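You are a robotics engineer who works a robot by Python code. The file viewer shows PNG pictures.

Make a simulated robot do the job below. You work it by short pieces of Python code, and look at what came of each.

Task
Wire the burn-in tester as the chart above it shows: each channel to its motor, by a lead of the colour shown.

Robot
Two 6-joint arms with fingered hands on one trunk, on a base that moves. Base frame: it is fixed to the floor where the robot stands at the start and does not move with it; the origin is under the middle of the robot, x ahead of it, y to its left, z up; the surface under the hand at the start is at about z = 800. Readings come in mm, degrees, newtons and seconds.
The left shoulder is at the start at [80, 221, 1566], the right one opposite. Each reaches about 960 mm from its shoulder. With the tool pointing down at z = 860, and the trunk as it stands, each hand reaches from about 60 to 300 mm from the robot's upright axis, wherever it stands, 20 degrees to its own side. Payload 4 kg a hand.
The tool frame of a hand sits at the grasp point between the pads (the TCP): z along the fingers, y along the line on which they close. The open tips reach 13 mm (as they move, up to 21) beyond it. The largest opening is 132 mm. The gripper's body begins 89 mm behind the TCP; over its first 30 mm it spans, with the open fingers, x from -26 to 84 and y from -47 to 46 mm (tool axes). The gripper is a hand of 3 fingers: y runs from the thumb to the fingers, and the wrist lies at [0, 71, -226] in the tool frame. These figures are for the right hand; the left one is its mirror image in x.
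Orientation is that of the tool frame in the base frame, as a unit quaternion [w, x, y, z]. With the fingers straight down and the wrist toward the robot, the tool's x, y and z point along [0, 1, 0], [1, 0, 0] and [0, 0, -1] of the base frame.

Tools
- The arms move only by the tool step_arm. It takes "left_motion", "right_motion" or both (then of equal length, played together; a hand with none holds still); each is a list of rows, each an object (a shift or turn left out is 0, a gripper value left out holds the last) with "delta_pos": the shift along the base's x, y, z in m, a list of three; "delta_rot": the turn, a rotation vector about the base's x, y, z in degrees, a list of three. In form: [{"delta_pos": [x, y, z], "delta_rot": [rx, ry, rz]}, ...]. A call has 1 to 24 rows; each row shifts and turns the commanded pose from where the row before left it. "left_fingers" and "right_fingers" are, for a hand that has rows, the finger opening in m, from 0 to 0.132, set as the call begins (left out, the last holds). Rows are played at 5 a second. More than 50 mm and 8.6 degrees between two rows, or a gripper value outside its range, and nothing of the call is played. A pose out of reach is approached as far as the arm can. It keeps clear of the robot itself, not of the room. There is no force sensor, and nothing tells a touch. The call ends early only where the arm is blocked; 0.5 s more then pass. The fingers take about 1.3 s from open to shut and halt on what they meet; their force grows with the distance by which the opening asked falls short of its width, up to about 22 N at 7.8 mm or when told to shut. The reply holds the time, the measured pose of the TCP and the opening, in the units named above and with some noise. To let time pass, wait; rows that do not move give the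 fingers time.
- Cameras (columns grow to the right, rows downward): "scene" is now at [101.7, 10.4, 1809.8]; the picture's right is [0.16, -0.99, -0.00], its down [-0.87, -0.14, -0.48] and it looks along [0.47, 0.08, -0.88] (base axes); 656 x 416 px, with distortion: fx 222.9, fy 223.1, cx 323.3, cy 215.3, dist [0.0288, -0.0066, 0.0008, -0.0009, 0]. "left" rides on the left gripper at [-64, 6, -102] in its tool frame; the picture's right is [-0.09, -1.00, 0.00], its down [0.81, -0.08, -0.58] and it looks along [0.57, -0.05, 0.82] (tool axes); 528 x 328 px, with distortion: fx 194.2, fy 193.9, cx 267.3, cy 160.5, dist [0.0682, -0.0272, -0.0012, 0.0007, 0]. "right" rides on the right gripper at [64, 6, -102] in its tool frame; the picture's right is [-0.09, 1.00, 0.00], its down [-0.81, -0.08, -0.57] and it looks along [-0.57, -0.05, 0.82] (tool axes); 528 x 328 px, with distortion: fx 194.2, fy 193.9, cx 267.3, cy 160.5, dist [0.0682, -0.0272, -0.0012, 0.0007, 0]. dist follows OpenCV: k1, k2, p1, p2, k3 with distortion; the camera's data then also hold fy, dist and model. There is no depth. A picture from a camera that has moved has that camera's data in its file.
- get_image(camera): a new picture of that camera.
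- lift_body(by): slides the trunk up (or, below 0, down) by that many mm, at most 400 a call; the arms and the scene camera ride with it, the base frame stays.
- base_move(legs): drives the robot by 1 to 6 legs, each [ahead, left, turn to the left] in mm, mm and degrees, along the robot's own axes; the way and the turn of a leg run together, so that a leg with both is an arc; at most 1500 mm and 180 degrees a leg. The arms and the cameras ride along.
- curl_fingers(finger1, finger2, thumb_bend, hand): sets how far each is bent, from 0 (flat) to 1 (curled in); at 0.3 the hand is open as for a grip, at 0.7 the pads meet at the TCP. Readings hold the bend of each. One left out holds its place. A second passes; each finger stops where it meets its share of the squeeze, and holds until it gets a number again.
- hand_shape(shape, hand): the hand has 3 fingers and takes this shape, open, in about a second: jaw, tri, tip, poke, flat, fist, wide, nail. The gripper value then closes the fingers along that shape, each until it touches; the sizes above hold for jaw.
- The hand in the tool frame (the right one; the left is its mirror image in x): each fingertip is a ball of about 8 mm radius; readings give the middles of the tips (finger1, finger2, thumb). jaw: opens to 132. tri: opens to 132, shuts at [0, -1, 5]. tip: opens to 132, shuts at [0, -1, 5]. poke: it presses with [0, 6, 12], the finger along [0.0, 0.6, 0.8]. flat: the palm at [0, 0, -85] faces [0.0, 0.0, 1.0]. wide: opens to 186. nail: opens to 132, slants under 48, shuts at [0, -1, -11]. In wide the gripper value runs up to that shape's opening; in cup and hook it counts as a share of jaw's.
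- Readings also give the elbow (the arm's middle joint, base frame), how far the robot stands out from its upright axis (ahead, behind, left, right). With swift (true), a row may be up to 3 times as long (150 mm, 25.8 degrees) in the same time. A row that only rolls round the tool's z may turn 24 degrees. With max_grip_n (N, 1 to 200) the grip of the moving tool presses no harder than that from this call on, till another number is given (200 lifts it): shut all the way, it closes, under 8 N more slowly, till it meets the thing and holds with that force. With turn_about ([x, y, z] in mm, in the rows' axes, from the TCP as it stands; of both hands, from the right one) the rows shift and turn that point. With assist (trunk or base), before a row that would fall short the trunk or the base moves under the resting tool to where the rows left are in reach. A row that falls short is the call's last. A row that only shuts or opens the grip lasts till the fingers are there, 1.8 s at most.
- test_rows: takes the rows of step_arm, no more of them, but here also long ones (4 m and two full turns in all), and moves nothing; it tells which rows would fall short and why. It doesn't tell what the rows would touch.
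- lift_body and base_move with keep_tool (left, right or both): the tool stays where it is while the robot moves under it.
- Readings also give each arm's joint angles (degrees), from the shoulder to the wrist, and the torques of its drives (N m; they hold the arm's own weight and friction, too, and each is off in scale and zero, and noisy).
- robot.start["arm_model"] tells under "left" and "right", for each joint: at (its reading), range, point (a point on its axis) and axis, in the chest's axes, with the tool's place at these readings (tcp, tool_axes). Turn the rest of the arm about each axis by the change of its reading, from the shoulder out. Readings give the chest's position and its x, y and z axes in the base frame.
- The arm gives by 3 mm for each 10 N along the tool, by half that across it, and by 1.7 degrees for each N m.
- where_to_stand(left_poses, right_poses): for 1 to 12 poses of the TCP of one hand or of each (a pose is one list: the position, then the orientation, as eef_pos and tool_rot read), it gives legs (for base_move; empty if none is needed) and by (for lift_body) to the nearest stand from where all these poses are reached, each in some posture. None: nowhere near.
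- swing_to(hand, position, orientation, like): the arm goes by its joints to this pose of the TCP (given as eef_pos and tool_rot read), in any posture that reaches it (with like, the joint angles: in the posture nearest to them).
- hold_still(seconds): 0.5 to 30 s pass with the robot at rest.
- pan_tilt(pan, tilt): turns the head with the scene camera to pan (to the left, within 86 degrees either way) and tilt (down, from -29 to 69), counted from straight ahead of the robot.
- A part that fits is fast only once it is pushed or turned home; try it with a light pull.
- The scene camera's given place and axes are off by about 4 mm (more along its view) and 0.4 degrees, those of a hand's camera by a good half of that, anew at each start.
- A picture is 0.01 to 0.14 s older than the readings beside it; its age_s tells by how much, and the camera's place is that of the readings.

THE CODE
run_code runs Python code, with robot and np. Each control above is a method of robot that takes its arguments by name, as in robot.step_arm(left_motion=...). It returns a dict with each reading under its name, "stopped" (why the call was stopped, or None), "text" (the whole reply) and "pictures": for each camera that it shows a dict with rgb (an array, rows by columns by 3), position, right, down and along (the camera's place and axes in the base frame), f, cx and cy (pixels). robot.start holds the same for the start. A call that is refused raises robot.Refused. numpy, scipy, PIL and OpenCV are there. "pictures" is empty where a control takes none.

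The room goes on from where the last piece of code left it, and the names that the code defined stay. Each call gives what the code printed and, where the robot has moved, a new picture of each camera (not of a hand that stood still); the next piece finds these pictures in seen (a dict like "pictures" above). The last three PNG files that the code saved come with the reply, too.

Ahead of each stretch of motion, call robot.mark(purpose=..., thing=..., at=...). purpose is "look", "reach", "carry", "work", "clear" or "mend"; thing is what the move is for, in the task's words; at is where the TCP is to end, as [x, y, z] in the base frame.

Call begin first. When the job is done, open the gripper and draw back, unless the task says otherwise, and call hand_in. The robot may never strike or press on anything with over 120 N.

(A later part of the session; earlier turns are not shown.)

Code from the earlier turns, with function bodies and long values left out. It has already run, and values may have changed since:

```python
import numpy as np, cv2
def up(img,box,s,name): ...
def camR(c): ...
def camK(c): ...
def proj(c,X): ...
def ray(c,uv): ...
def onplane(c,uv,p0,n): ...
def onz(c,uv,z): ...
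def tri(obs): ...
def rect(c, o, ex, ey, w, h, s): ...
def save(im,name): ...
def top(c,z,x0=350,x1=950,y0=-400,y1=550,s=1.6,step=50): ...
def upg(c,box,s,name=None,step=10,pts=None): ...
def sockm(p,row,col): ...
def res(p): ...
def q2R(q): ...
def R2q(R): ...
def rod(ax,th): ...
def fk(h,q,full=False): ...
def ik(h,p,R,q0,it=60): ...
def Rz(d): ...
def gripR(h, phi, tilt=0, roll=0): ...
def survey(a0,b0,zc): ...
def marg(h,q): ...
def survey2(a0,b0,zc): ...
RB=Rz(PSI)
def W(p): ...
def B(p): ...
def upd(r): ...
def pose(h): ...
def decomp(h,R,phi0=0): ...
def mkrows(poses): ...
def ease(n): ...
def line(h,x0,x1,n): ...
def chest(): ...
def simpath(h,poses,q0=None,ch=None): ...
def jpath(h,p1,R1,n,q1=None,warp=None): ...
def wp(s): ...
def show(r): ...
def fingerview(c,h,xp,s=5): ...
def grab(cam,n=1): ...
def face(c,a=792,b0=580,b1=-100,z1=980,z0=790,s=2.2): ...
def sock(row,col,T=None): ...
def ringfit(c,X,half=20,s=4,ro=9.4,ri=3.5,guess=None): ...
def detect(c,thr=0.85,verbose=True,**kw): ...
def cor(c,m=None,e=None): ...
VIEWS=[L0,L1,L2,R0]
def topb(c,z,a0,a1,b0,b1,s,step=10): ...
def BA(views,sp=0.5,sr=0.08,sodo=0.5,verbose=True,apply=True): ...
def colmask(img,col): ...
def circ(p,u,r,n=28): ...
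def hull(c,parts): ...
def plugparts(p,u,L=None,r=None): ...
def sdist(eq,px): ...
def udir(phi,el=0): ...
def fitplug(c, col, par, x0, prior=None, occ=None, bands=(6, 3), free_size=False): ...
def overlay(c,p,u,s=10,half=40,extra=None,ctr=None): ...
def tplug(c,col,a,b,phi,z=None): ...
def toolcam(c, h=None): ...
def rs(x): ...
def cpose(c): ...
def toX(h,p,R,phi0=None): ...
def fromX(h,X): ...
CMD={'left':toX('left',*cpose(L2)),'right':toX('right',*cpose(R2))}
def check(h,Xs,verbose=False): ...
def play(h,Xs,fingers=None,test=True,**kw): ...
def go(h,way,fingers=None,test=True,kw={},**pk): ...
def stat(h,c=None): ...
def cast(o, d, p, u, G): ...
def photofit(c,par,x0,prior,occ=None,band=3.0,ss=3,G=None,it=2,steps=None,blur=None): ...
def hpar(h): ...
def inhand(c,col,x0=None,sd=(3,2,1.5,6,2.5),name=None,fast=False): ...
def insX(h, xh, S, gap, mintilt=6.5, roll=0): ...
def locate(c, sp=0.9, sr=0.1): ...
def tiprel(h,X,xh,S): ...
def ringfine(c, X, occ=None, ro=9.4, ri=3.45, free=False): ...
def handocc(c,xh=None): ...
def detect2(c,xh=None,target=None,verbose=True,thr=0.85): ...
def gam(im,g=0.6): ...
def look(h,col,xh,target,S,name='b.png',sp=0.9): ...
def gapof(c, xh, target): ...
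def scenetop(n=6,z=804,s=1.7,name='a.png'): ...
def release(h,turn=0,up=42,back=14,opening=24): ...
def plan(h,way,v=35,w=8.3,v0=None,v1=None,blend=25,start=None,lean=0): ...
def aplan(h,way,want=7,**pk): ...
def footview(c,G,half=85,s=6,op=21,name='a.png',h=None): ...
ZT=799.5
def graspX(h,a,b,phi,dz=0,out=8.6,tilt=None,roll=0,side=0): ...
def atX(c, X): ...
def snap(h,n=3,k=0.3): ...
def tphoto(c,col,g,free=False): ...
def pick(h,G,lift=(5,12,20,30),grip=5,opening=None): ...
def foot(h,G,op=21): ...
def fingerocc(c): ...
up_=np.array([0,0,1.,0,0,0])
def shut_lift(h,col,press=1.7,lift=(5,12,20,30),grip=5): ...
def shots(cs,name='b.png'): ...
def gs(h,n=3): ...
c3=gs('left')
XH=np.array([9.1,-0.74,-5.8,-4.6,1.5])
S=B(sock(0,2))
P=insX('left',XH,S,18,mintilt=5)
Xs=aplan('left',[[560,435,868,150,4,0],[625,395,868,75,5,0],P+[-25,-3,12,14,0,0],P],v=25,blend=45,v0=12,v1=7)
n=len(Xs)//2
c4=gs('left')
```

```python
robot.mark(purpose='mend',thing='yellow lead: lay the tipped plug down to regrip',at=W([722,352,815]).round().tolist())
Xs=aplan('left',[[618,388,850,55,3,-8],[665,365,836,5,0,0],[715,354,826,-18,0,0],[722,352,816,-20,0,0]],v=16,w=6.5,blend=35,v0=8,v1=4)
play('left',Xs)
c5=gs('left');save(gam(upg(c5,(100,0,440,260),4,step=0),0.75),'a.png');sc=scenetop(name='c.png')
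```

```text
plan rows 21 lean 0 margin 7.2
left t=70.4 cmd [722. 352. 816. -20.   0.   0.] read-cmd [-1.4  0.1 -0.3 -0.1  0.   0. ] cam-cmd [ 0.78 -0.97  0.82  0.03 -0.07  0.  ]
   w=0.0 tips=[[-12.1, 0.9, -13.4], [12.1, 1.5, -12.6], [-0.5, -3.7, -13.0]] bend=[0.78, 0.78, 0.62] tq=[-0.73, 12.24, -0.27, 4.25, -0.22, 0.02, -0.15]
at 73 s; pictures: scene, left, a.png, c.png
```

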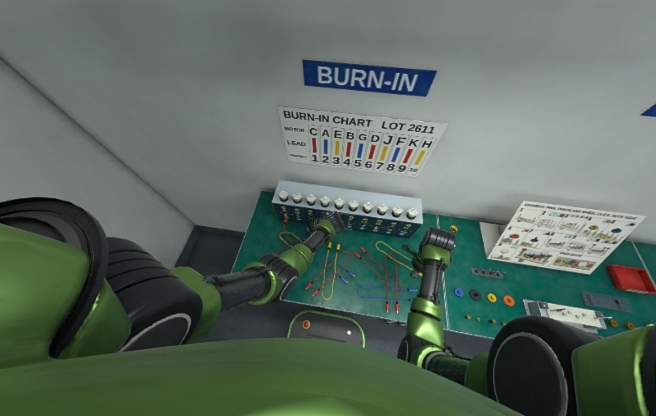

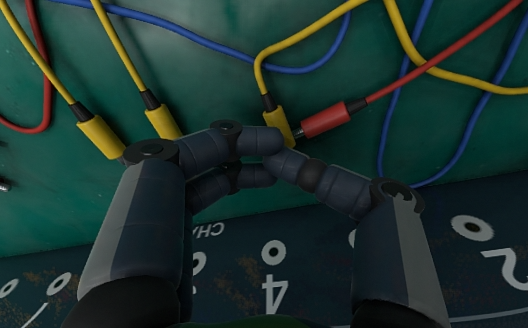

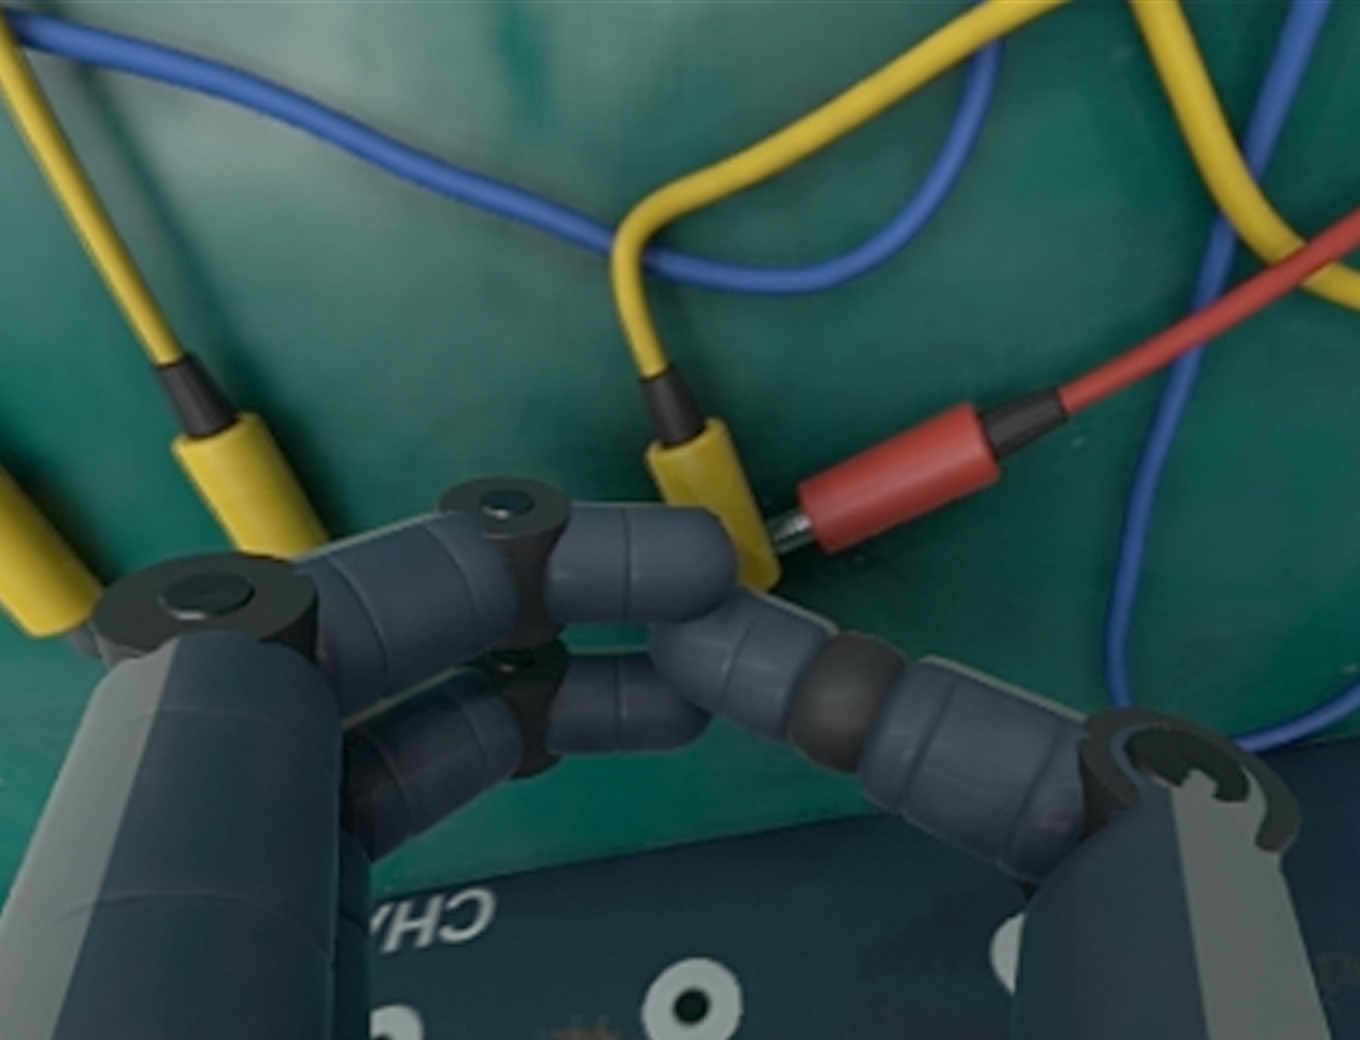

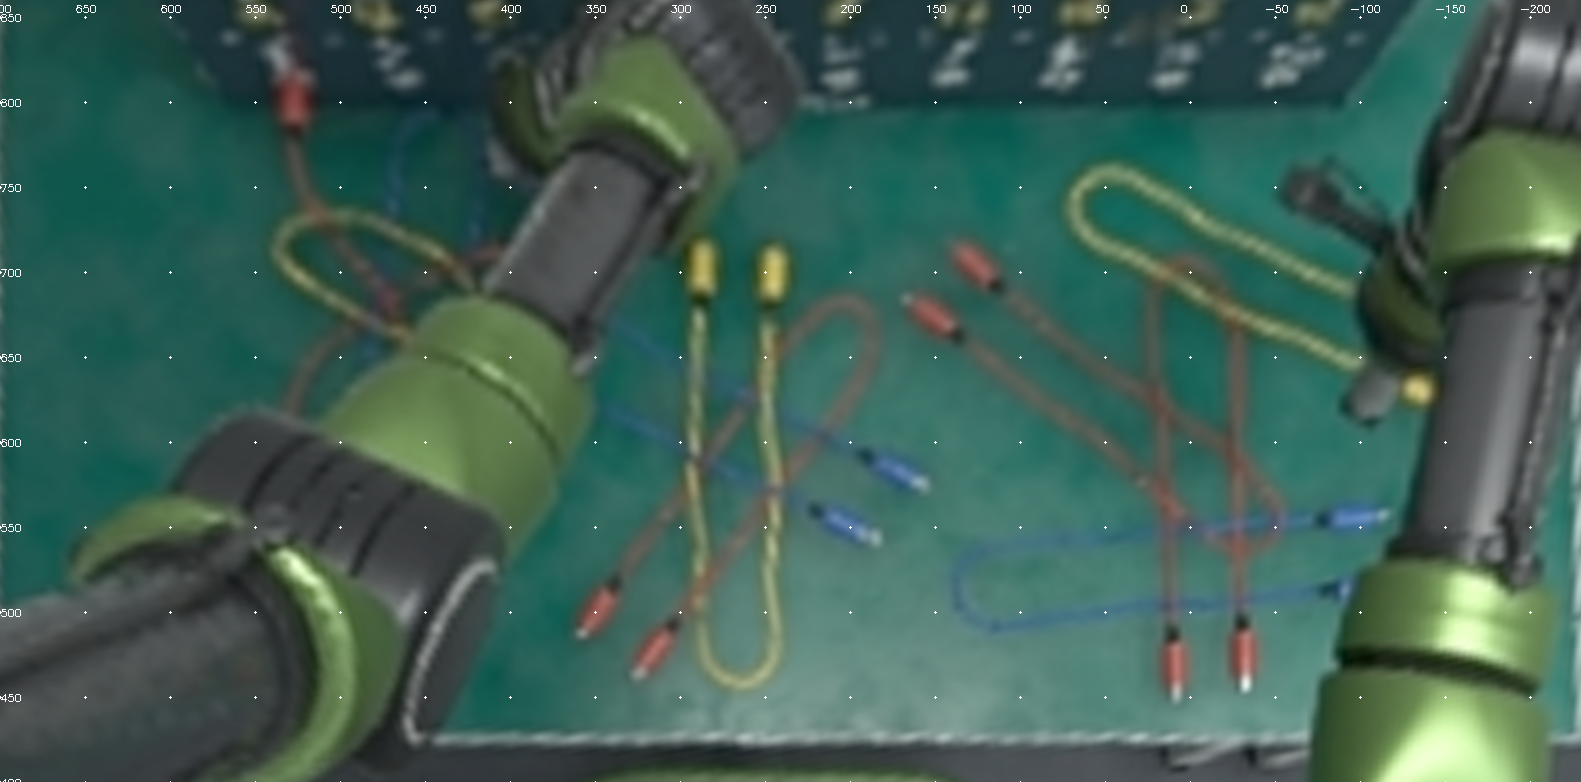

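```python
G=graspX('left',706,355,0,out=3.5)
X=CMD['left'];Y=G+up_*22+[-6,0,0,0,0,0]
robot.mark(purpose='mend',thing='yellow lead, first plug: regrip',at=W(G[:3]).round().tolist())
play('left',[X+(Y-X)*s for s in (0,0.15,0.45,0.8,1)],fingers=21,test=False,max_grip_n=200)
c=snap('left');x,im=tphoto(c,'y',(706,355,0))
G=graspX('left',*x[:3],dz=-2.0,out=3.5)
save(np.hstack([footview(c,G,half=70,name=None),cv2.resize(im,(840,840))]),'a.png')
```

```text
left t=75.0 cmd [696.9 354.4 821.7   0.    3.    0. ] read-cmd [-0.5 -0.9 -0.6 -0.2 -0.1  0.3] cam-cmd [ 0.38  0.13 -0.1  -0.12 -0.14  0.23]
   w=20.9 tips=[[-12.3, 17.3, -10.7], [11.9, 19.6, -10.7], [0.0, -20.3, -11.9]] bend=[0.7, 0.69, 0.48] tq=[-0.42, 11.05, -0.31, 3.74, -0.12, -0.13, -0.09]
on mat [716.16 359.85   8.44 805.58   6.39] rms 9.1 sil [716.3  360.05   8.07]
at 75 s; pictures: scene, left, a.png
```

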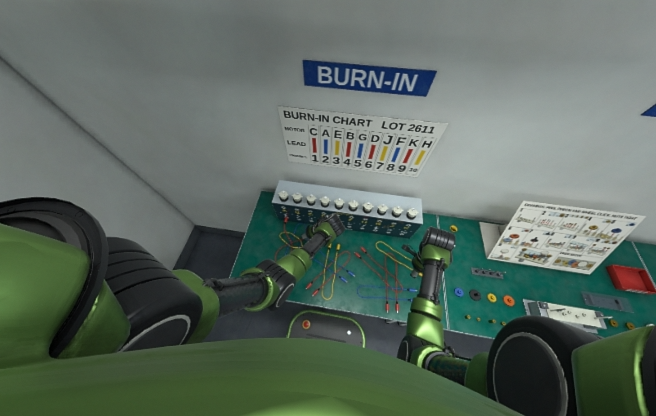

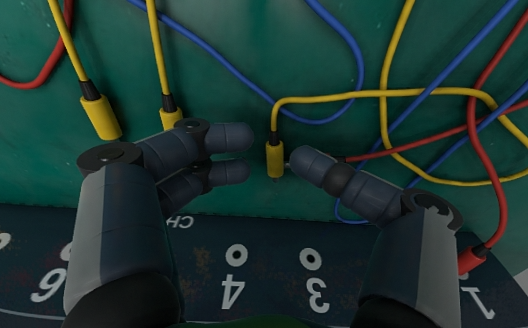

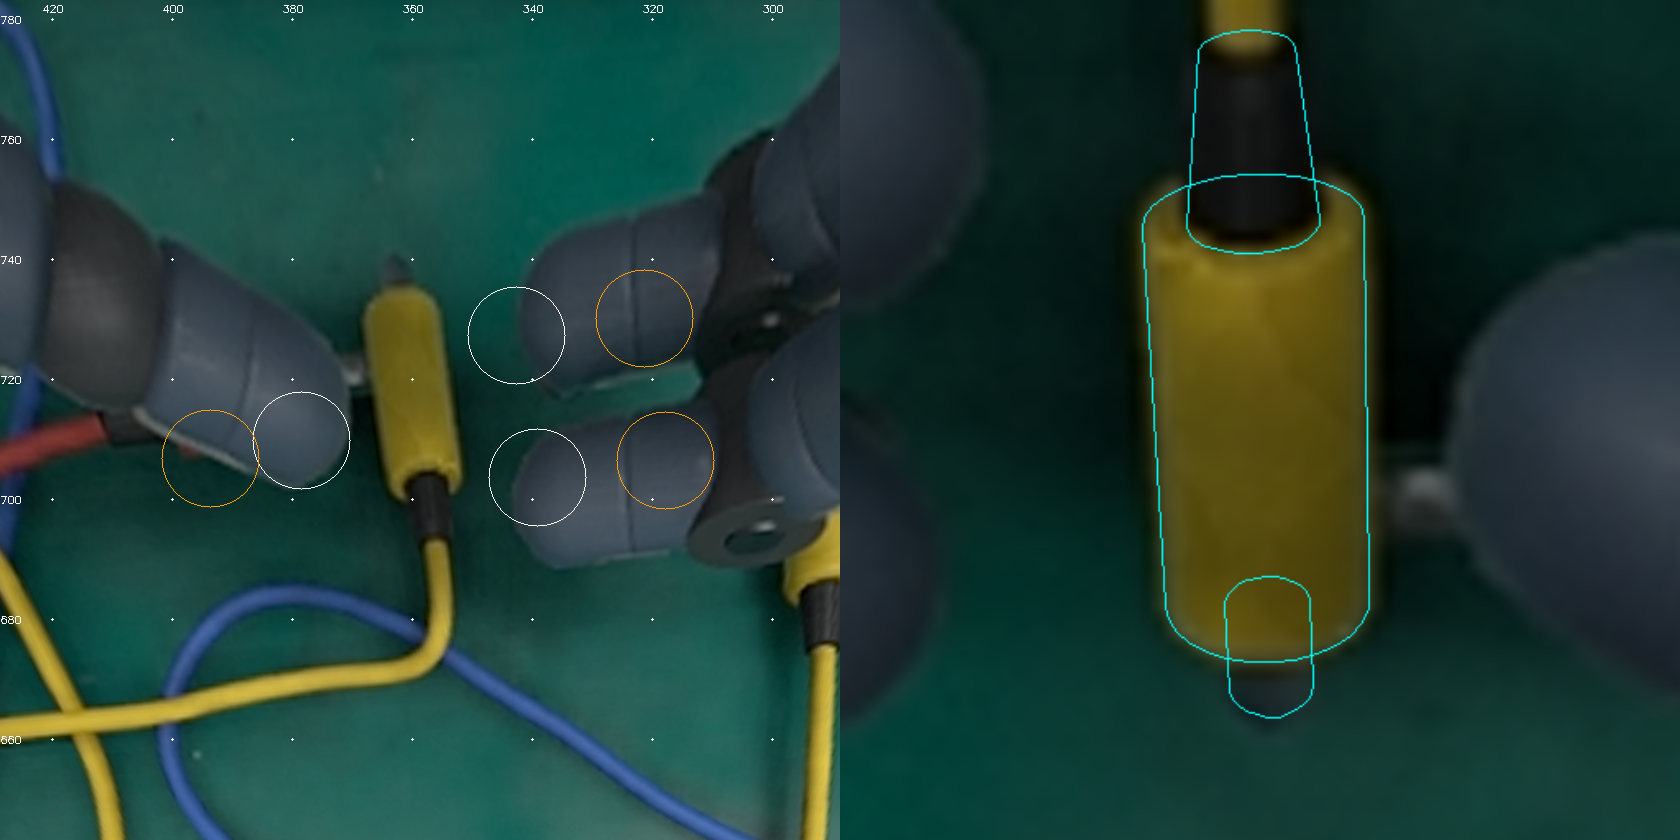

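```python
fw=np.r_[udir(x[2]),0,0,0]
play('left',[CMD['left'],G-fw*9+up_*18,G-fw*9+up_*10,G-fw*8.5+up_*4.5,G-fw*4+up_*3.3,G+up_*3,G],test=False)
c0=gs('left')
upd(robot.step_arm(left_motion=[{'delta_pos':[0,0,0]}],left_fingers=0.0,max_grip_n=12))
c1=gs('left')
play('left',[G,G+up_*4,G+up_*10,G+up_*18],test=False)
c2=gs('left');shots((c0,c1,c2))
for q in (c0,c1,c2): xh,im=inhand(q,'y',[3.5,-0.6,-5.6,-1,3])
```

```text
left t=76.6 cmd [713.2 358.8 797.7   8.4   3.    0. ] read-cmd [ 0.7 -0.8  1.3 -0.  -0.1  0. ] cam-cmd [ 1.3   0.86  1.59 -0.07 -0.15  0.18]
   w=21.0 tips=[[-12.3, 17.3, -10.7], [11.9, 19.6, -10.7], [0.1, -18.8, -11.4]] bend=[0.69, 0.69, 0.48] tq=[-1.93, 12.92, -0.09, 2.94, 0.16, -0.01, -0.08]
left t=78.1 cmd [713.2 358.8 797.7   8.4   3.    0. ] read-cmd [-0.8 -1.4 -0.3 -0.  -0.1  0. ] cam-cmd [ 0.71 -0.94 -0.33 -0.   -0.24  0.05]
   w=7.7 tips=[[-12.6, 10.9, -10.7], [11.6, 12.1, -10.2], [0.0, -12.5, -11.9]] bend=[0.73, 0.73, 0.55] tq=[-0.62, 12.37, -0.51, 4.01, 0.04, -0.1, 0.01]
left t=79.3 cmd [713.2 358.8 815.7   8.4   3.    0. ] read-cmd [ 0.3 -1.3 -0.3 -0.  -0.1  0. ] cam-cmd [ 0.23 -0.16  0.63  0.06 -0.19  0.13]
   w=7.8 tips=[[-12.6, 10.9, -10.7], [11.6, 12.1, -10.2], [0.0, -12.5, -11.9]] bend=[0.73, 0.73, 0.55] tq=[-0.82, 12.41, -0.37, 4.61, -0.09, -0.32, -0.13]
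inhand [ 0.27 -3.74 -6.71 -3.9   0.94] sd [0.13 0.05 0.19 0.18 0.36] rms 10.6 sil [-1.15 -3.31 -8.71 -2.93  3.23]
inhand [ 0.59 -0.45 -6.39  1.36 -0.87] sd [0.18 0.09 0.27 0.27 0.42] rms 10.2 sil [-0.87 -0.27 -8.89  2.25  2.91]
inhand [ 0.44 -0.52 -6.38  1.39 -1.17] sd [0.18 0.08 0.26 0.23 0.48] rms 10.4 sil [ 0.65 -0.53 -6.42  3.29  2.9 ]
at 79 s; pictures: scene, left, b.png
```

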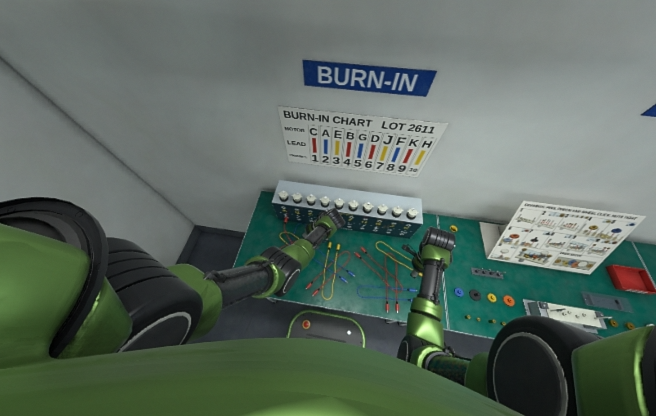

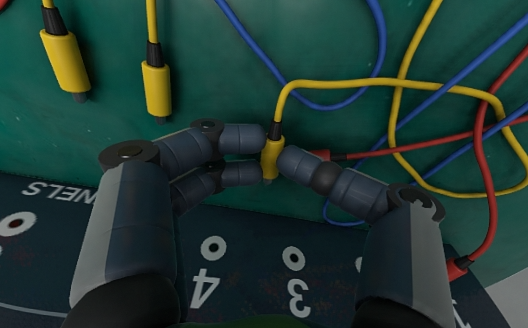

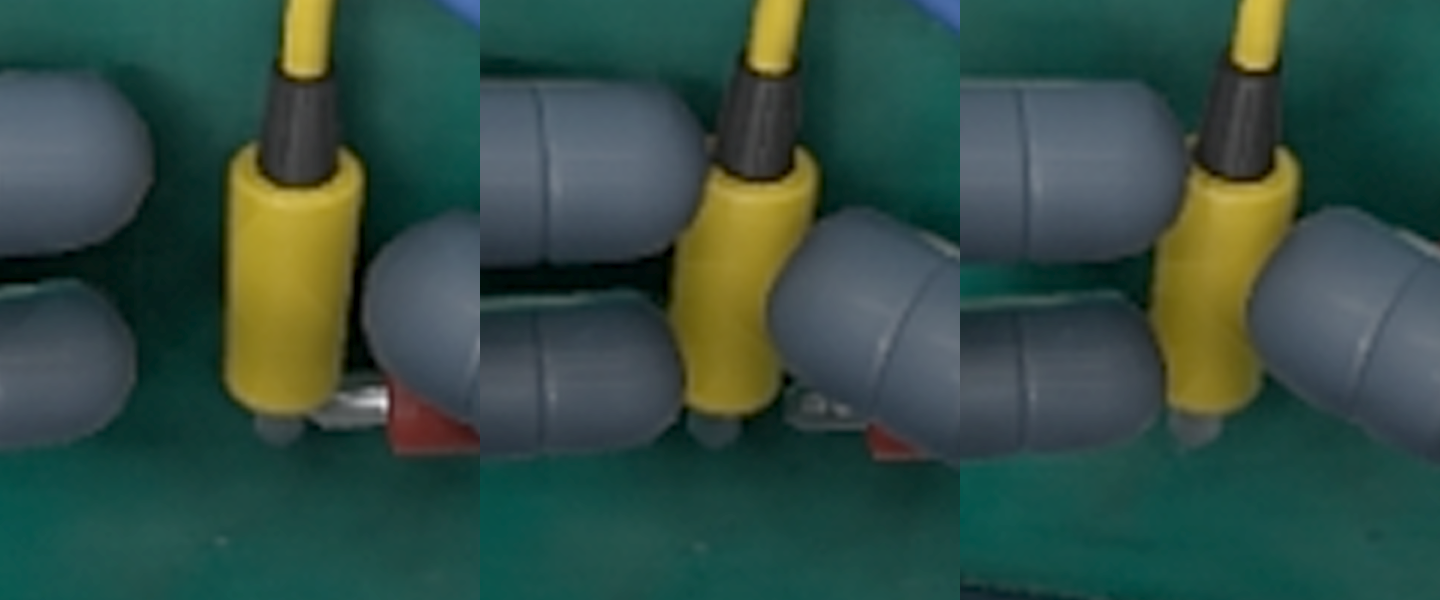

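```python
play('left',[CMD['left'],G+up_*10,G+up_*4,G+up_*2],test=False)
X=CMD['left']
play('left',[X,X,X,X-fw*3.5+up_*0.8],fingers=19,test=False)
c0=gs('left');xh,im=inhand(c0,'y',[3.5,-0.6,-5.6,-1,3]);shots((c0,))
```

```text
left t=82.0 cmd [709.7 358.3 800.5   8.4   3.    0. ] read-cmd [ 0.6 -0.6 -1.8 -0.  -0.1  0. ] cam-cmd [-0.18 -1.56 -0.37 -0.06 -0.1   0.05]
   w=18.8 tips=[[-11.7, 17.1, -11.2], [11.8, 17.2, -11.4], [-0.3, -18.2, -12.7]] bend=[0.7, 0.7, 0.49] tq=[-0.21, 13.5, 0.02, 3.12, 0.0, -0.26, -0.09]
inhand [ 3.67 -3.32 -5.57 -3.39  0.15] sd [0.15 0.05 0.21 0.17 0.4 ] rms 10.9 sil [ 1.3  -2.74 -8.97 -3.81  3.17]
at 82 s; pictures: scene, left, b.png
```

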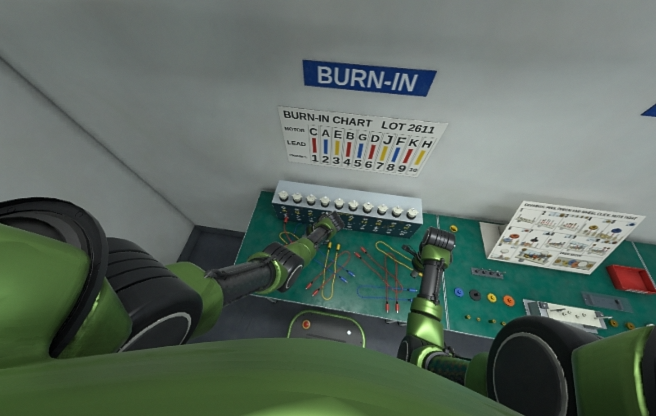

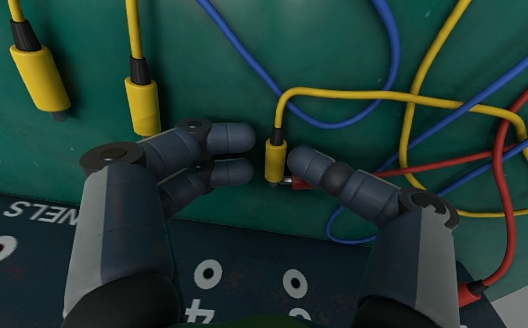

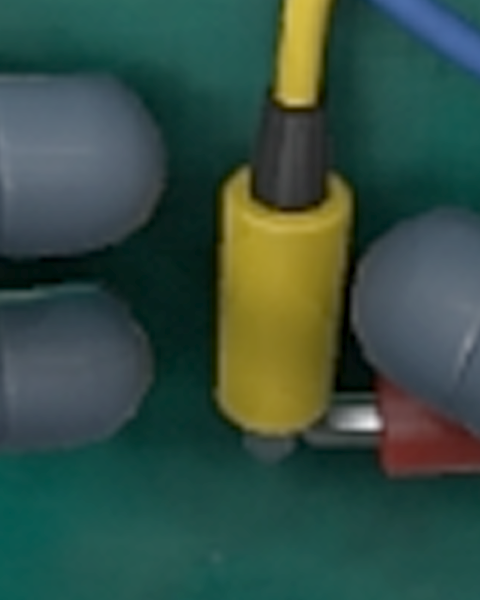

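```python
X=CMD['left'];G=X-up_*2.8
play('left',[X,G],test=False)
upd(robot.step_arm(left_motion=[{'delta_pos':[0,0,0]}],left_fingers=0.0,max_grip_n=12))
c1=gs('left')
XH,im=inhand(c1,'y',[3.5,-0.6,-5.6,-1,3]);XH[4]=3
robot.mark(purpose='carry',thing='yellow lead to channel 3',at=W([776,398,832]).round().tolist())
S=B(sock(0,2));P=insX('left',XH,S,16,mintilt=5)
Xs=plan('left',[G+up_*22,P+[-10,-6,-1,2,0,0],P],v=14,v0=5,v1=5,blend=16)
play('left',Xs)
c,xb,Xn=look('left','y',XH,(0,2),S)
```

```text
left t=84.1 cmd [709.7 358.3 797.7   8.4   3.    0. ] read-cmd [ 0.4 -1.5 -0.5 -0.  -0.1  0. ] cam-cmd [ 0.   -0.77 -0.49 -0.03 -0.04  0.14]
   w=9.2 tips=[[-11.8, 11.0, -12.9], [12.5, 11.0, -11.9], [-0.4, -11.7, -13.1]] bend=[0.74, 0.74, 0.54] tq=[-0.88, 12.49, -0.16, 3.23, 0.07, -0.32, -0.14]
inhand [ 3.14 -0.78 -7.55 -1.39 -0.36] sd [0.18 0.09 0.24 0.25 0.41] rms 10.3 sil [ 2.06 -0.62 -9.36 -1.89  2.88]
left t=86.2 cmd [754.3 397.  831.   -1.3   5.    0. ] read-cmd [-0.5 -0.5 -0.8  0.3  0.1  0.1] cam-cmd [ 0.21  0.47 -1.8   0.26  0.02  0.2 ]
   w=8.6 tips=[[-12.2, 11.6, -10.9], [12.5, 9.7, -11.3], [0.3, -11.8, -13.5]] bend=[0.73, 0.74, 0.54] tq=[-0.67, 13.16, 0.6, 3.25, -0.21, 0.05, -0.01]
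inhand [ 2.68 -0.71 -7.66 -3.32  0.11] sd [0.23 0.08 0.32 0.25 0.45] rms 9.8 sil [ 3.25 -0.99 -7.55 -2.22  2.95]
 ring 0 3 0.98 [ 0.62 -2.52] r [9.23 3.38] 0.98 0.99
 ring 0 5 0.98 [-0.33 -2.47] r [9.19 3.41] 0.95 1.0
actual-cmd [ 1.11 -0.08 -0.05  0.24  0.06  0.19] tip [-15.44   0.59   1.07] [2.28 4.95]
at 86 s; pictures: scene, left, b.png
```

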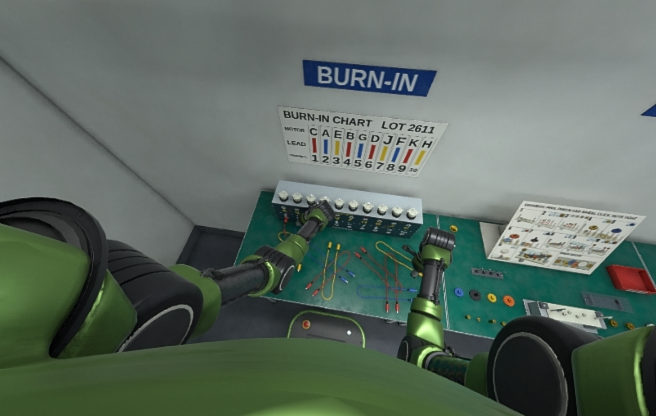

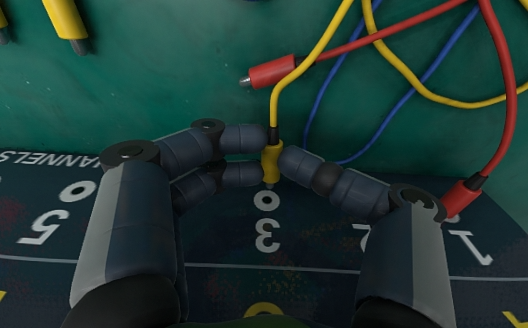

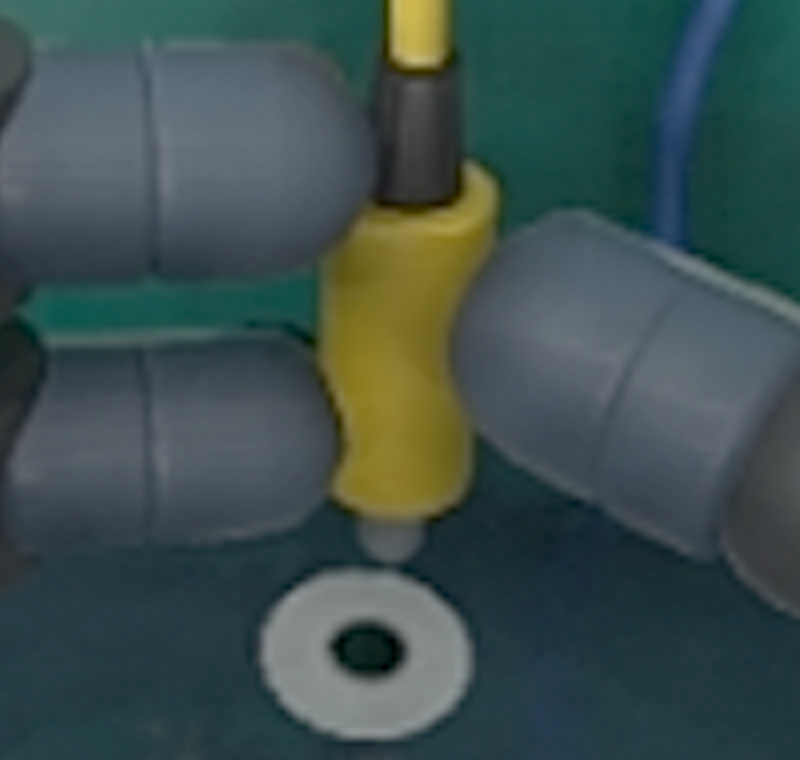

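```python
VIEWS.append(c);CMD['left']=Xn;XH=xb.copy()
robot.mark(purpose='work',thing='yellow lead into channel 3',at=W(insX('left',XH,S,-8,5)[:3]).round().tolist())
play('left',[CMD['left']]+[insX('left',XH,S,g,5) for g in (9,5,3)],test=False)
c,xb,Xn=look('left','y',XH,(0,2),S)
```

```text
left t=87.2 cmd [767.8 397.1 829.9  -3.2   5.    0. ] read-cmd [-1.2  0.8 -0.6 -0.1  0.1 -0.5] cam-cmd [-0.76  0.06 -0.62 -0.22  0.22 -0.4 ]
   w=8.6 tips=[[-12.2, 11.6, -10.9], [12.5, 9.7, -11.3], [0.3, -11.8, -13.5]] bend=[0.73, 0.74, 0.54] tq=[-0.42, 14.31, -1.0, 4.26, -0.13, -0.06, -0.05]
inhand [ 2.64 -0.6  -7.67 -2.74 -0.27] sd [0.19 0.1  0.26 0.27 0.48] rms 10.6 sil [ 2.73 -1.03 -7.65 -3.27  0.15]
 ring 0 3 0.8 [ 0.07 -1.1 ] r [9.2  3.32] 1.56 0.71
 ring 0 5 0.98 [-0.2  -0.98] r [9.13 3.44] 0.82 1.0
actual-cmd [-0.48  0.01  0.19 -0.25  0.24 -0.39] tip [-3.58 -0.34  0.42] [-0.66  5.48]
at 87 s; pictures: scene, left, b.png
```

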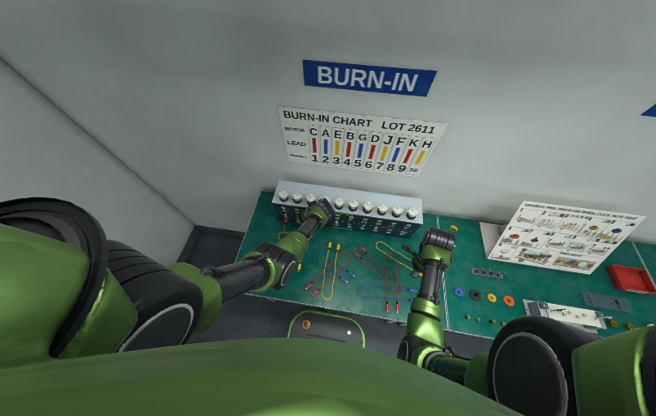

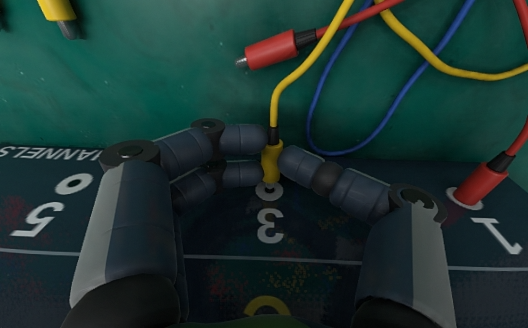

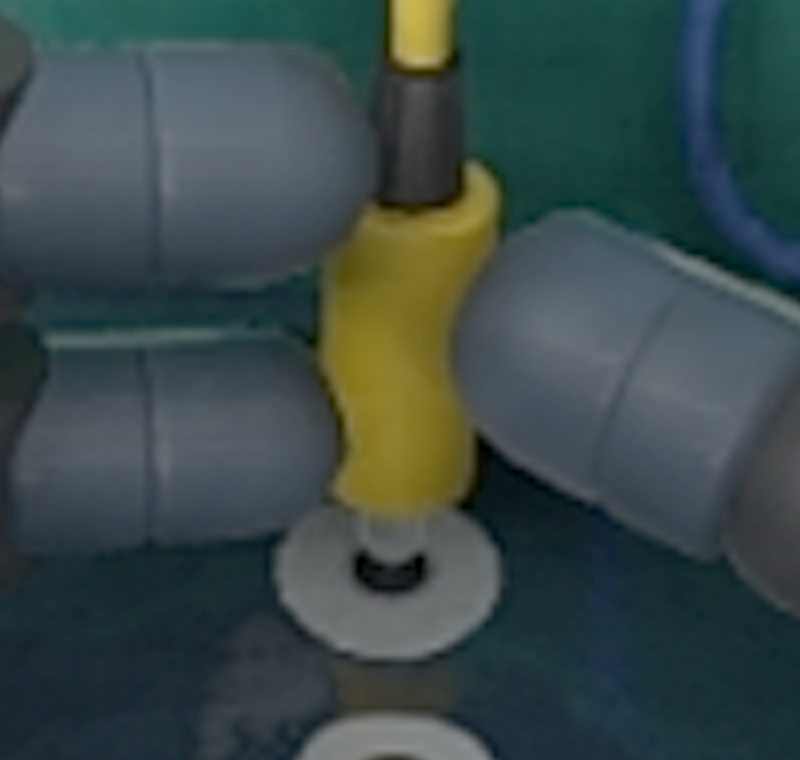

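```python
X=CMD['left']
play('left',[X]+[X+[d,0.25,z,0,0,0] for d,z in ((3,-0.3),(6,-0.3),(9,0),(11.5,0.4),(13.5,0.8))],test=False)
c,xb,Xn=look('left','y',XH,(0,2),S);g=gapof(c,xb,(0,2))
```

```text
left t=88.6 cmd [781.3 397.4 830.7  -3.2   5.    0. ] read-cmd [-5.2 -0.3 -1.4 -0.1 -0.  -0.3] cam-cmd [-4.87  0.42 -0.27 -0.09 -0.08 -0.15]
   w=7.1 tips=[[-12.2, 11.6, -10.9], [12.5, 9.7, -11.3], [0.0, -9.7, -15.3]] bend=[0.73, 0.74, 0.55] tq=[0.26, 18.92, -0.59, 6.25, -0.78, 1.63, 0.49]
inhand [-3.3  -0.88 -6.39 -2.53 -3.49] sd [0.17 0.09 0.31 0.32 0.53] rms 14.3 sil [-3.7  -0.82 -7.6  -2.06  0.13]
 ring 0 5 0.98 [ 0.38 -0.93] r [9.19 3.39] 0.93 1.0
actual-cmd [-4.76 -0.09  0.49 -0.1  -0.07 -0.17] tip [-0.22  0.37  0.76] [-0.73  8.41]
gap 8.04 lateral 0.17 fit 0.92 seen 0.13
at 89 s; pictures: scene, left, b.png
```

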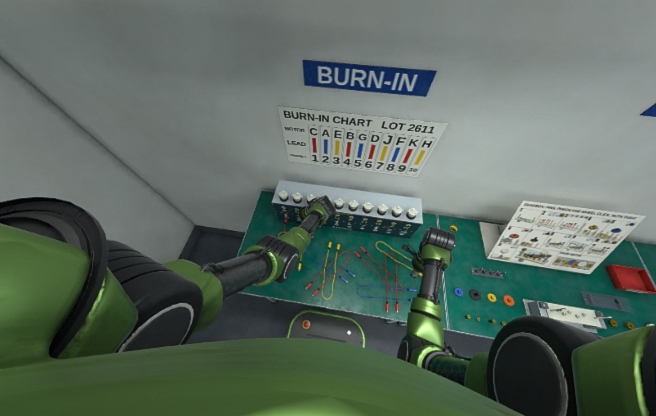

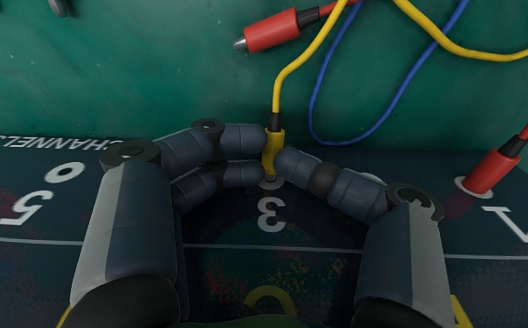

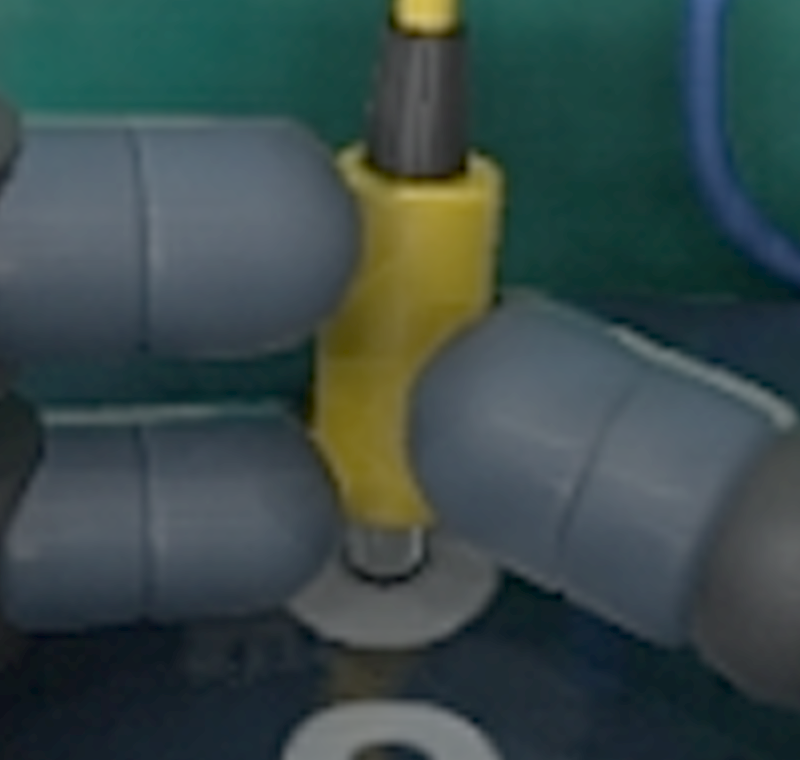

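```python
save(gam(topb(cor(c),805,660,795,310,520,6,step=20),0.7),'a.png')
robot.mark(purpose='mend',thing='yellow lead: lay the plug down to regrip',at=W([752,388,800]).round().tolist())
X=CMD['left']
play('left',[X,X+[-4,0,-0.5,0,0,0],X+[-9,0,-0.7,0,0,0],X+[-16,-1,-2,0,-0.5,0],X+[-22,-4,-9,0,-1,0],X+[-25,-7,-18,0,-2,0]],test=False)
c=snap('left');xh,im=inhand(c,'y',[-3,-0.8,-6.5,-2,-2],sd=(4,2,2,6,6));shots((c,))
save(gam(topb(cor(c),805,660,795,310,520,6,step=20),0.7),'c.png')
```

```text
left t=90.2 cmd [756.3 390.4 812.7  -3.2   3.    0. ] read-cmd [-1.1 -0.4 -1.4 -0.1 -0.1 -0.2] cam-cmd [-0.48 -0.36  0.31 -0.08 -0.2  -0.14]
   w=1.5 tips=[[-12.1, 2.7, -14.0], [11.8, 10.1, -9.9], [0.3, -10.0, -12.0]] bend=[0.77, 0.73, 0.57] tq=[-1.5, 15.26, -0.43, 3.46, 0.01, -0.06, -0.08]
inhand [-3.76  0.1  -4.97 -4.42 -5.93] sd [0.19 0.17 0.37 0.5  0.88] rms 10.6 sil [-4.27 -0.41 -6.35 -6.78 -1.68]
at 90 s; pictures: scene, left, a.png, b.png, c.png
```

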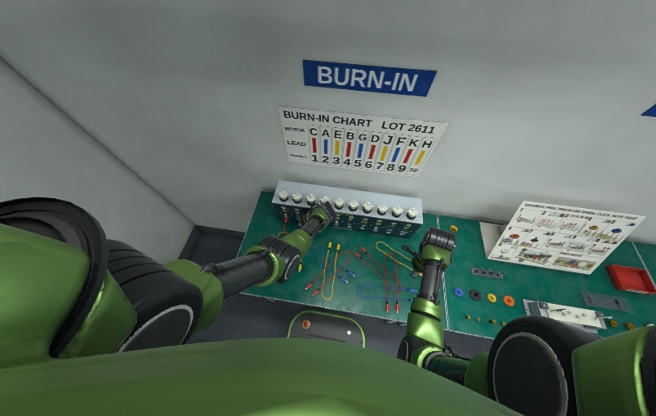

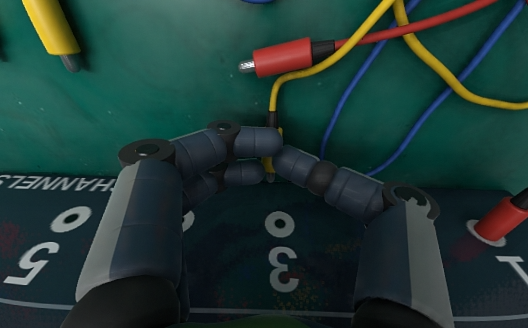

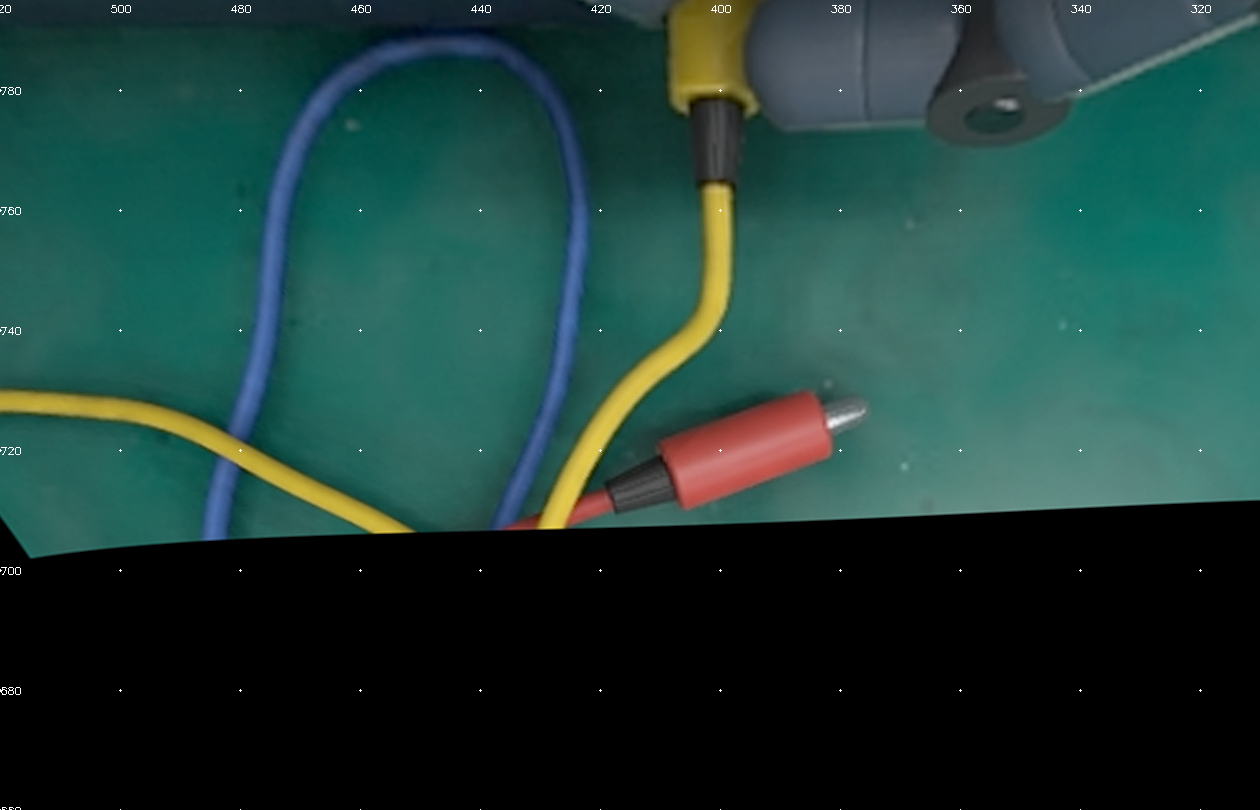

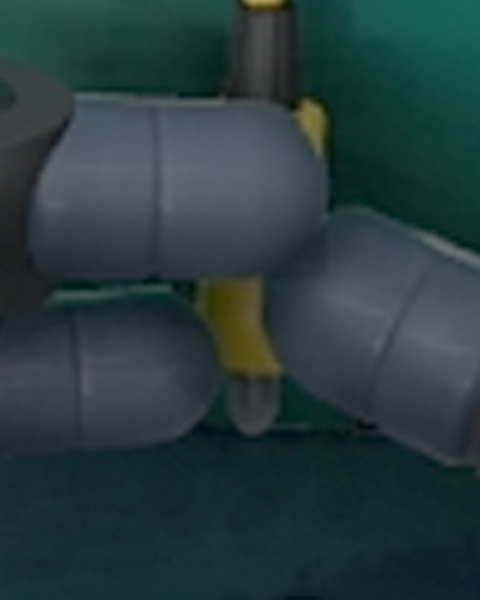

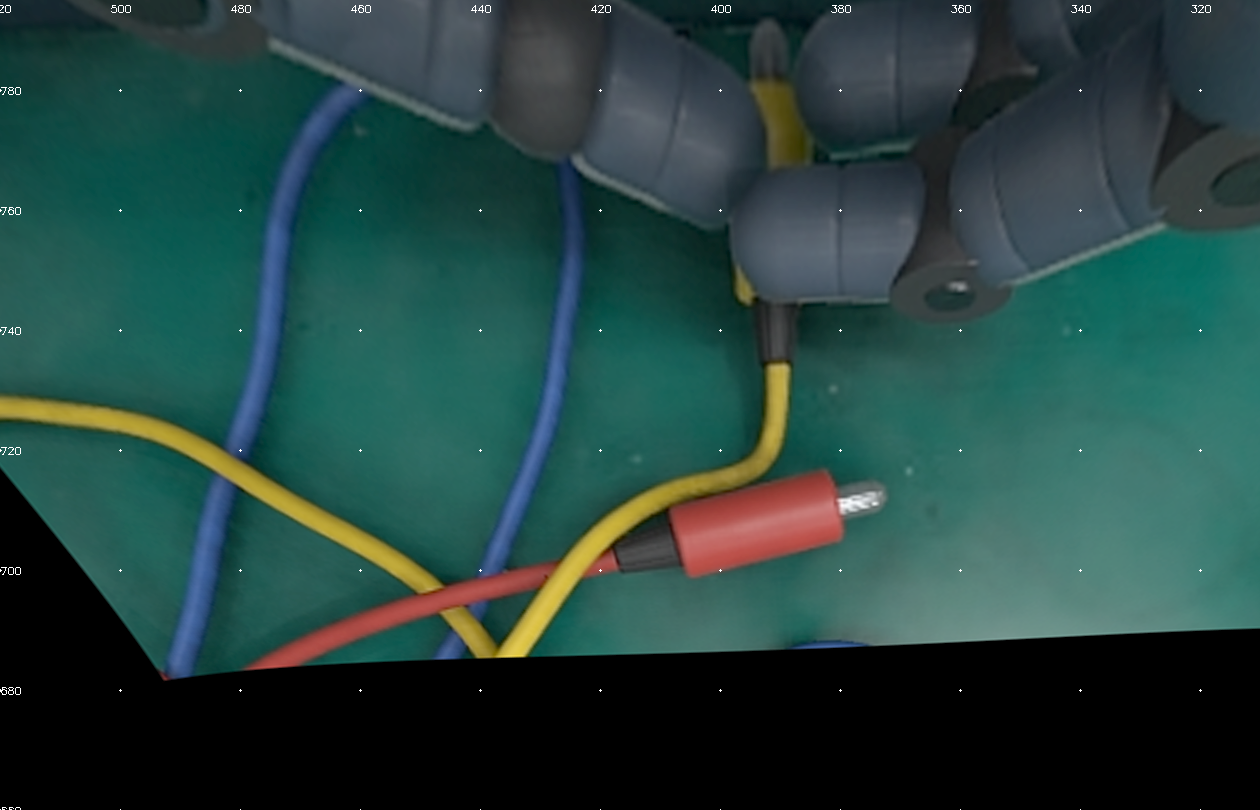

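```python
X=CMD['left']
play('left',[X,X-up_*4,X-up_*7],test=False)
X=CMD['left']
play('left',[X,X,X,X+[-4,0,1,0,0,0],X+[-10,0,2,0,0,0]],fingers=21,test=False)
c=snap('left');x,im=tphoto(c,'y',(751,390,0))
G=graspX('left',*x[:3],dz=-2.0,out=8.3)
save(np.hstack([footview(c,G,half=70,name=None),cv2.resize(im,(840,840))]),'a.png')
```

```text
left t=93.7 cmd [746.1 390.3 807.7  -3.3   2.9  -0.1] read-cmd [-0.7 -0.8  0.1  0.1 -0.1 -0. ] cam-cmd [-0.05 -1.07  0.81  0.02 -0.01 -0.16]
   w=21.2 tips=[[-12.2, 18.7, -11.4], [11.7, 19.7, -11.2], [-0.4, -18.7, -11.8]] bend=[0.69, 0.69, 0.48] tq=[-0.35, 14.26, -0.32, 4.37, -0.09, -0.09, -0.21]
on mat [758.4  384.43  -5.16 805.59   5.32] rms 12.3 sil [758.82 384.63  -4.75]
at 94 s; pictures: scene, left, a.png
```

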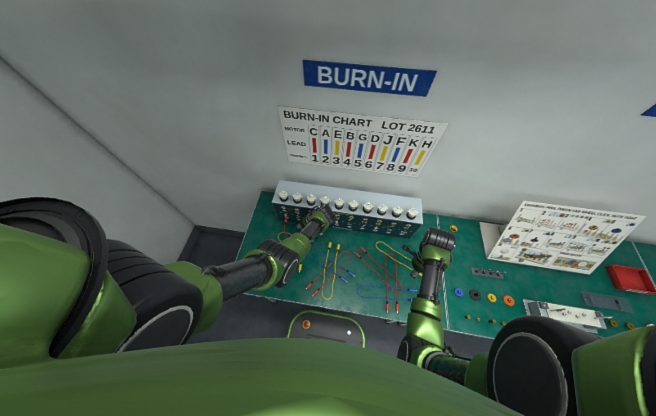

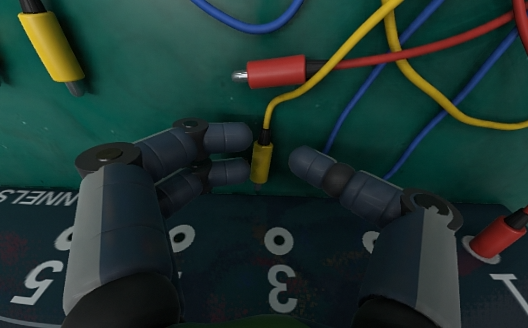

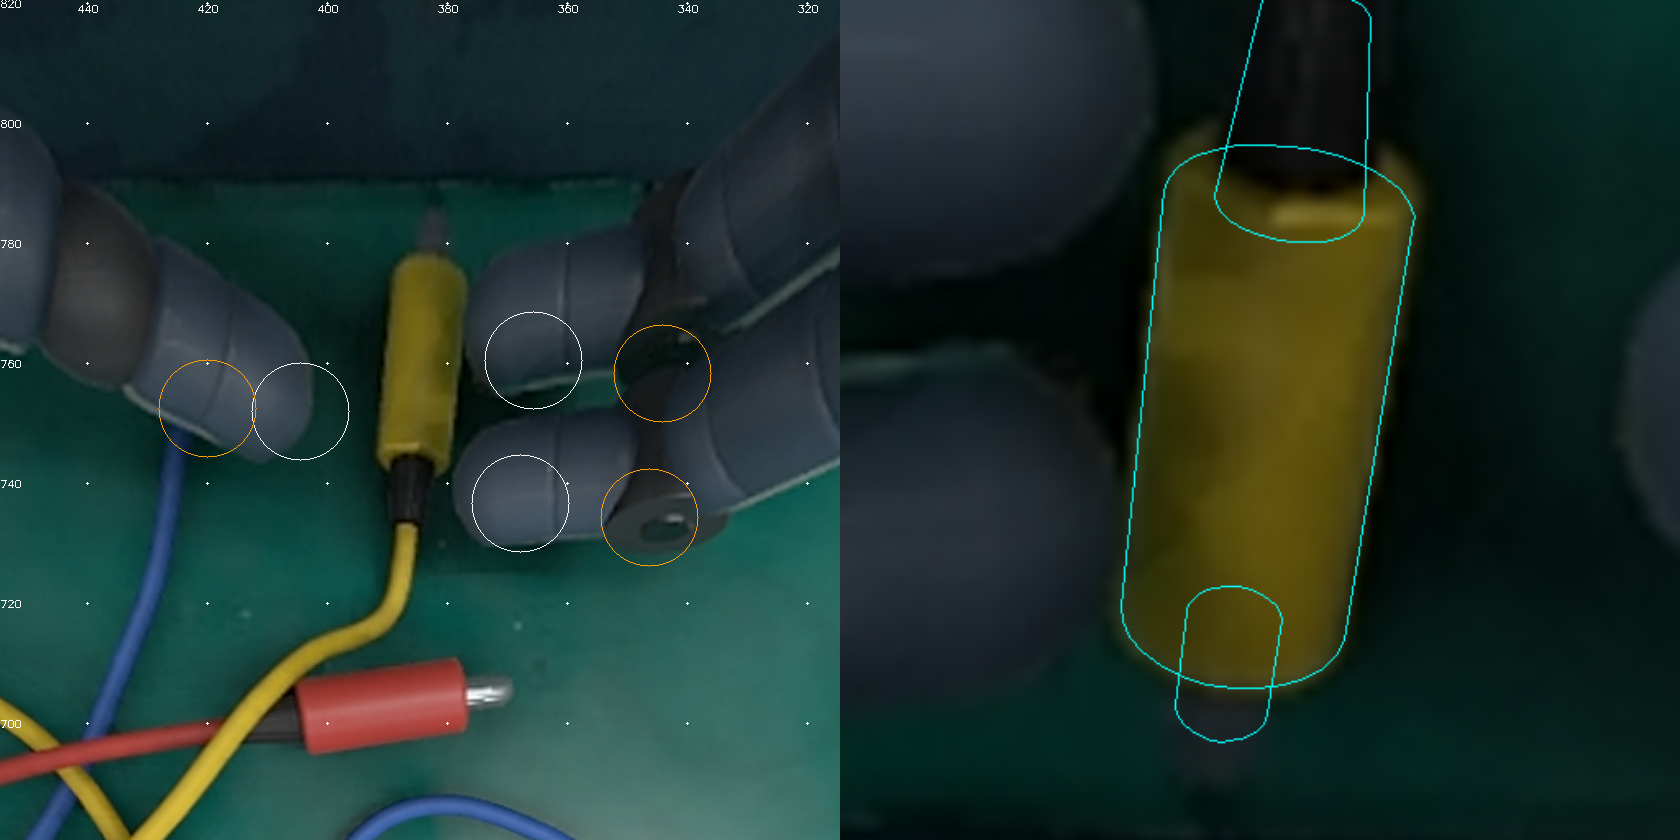

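```python
def tfree(c,col,g,el=8):
    # lying on the mat, possibly tipped on one rim
    def par(x):
        e=np.radians(x[3]); return W([x[0],x[1],ZT+6*np.cos(e)+12.5*np.sqrt(np.sin(e)**2+1e-4)-0.125+x[4]]),RB@udir(x[2],x[3])
    x0=np.r_[g[:3],el,0.]; sd=np.array([4,4,8,15,1.0])
    x,e=fitplug(cor(c),col,par,x0,prior=lambda x:(x-x0)/sd,occ=fingerocc(c),bands=(7,3))
    x,s,e=photofit(cor(c),par,x,lambda x:(x-x0)/sd*2,occ=fingerocc(c),steps=[.25,.25,1,1,.25],it=2)
    print('on mat',x,'z',round(par(x)[0][2],1),'rms',round(e,1))
    return np.r_[x[:3],par(x)[0][2],x[3]],overlay(cor(c),*par(x),s=8,half=36)
x,im=tfree(c,'y',x,12);save(gam(im,0.7),'a.png')
# the two untouched yellow plugs, as a check of the fit
for g in ((703,288,-3),):
    print(tfree(c,'y',tplug(c,'y',*g)[0],0)[0])
```

```text
on mat [755.37 384.51  -6.05  14.3   -0.07] z 808.2 rms 6.9
on mat [697.41 292.37  -3.42  -3.57   0.47] z 806.6 rms 14.8
[697.41 292.37  -3.42 806.62  -3.57]
at 94 s; pictures: a.png
```

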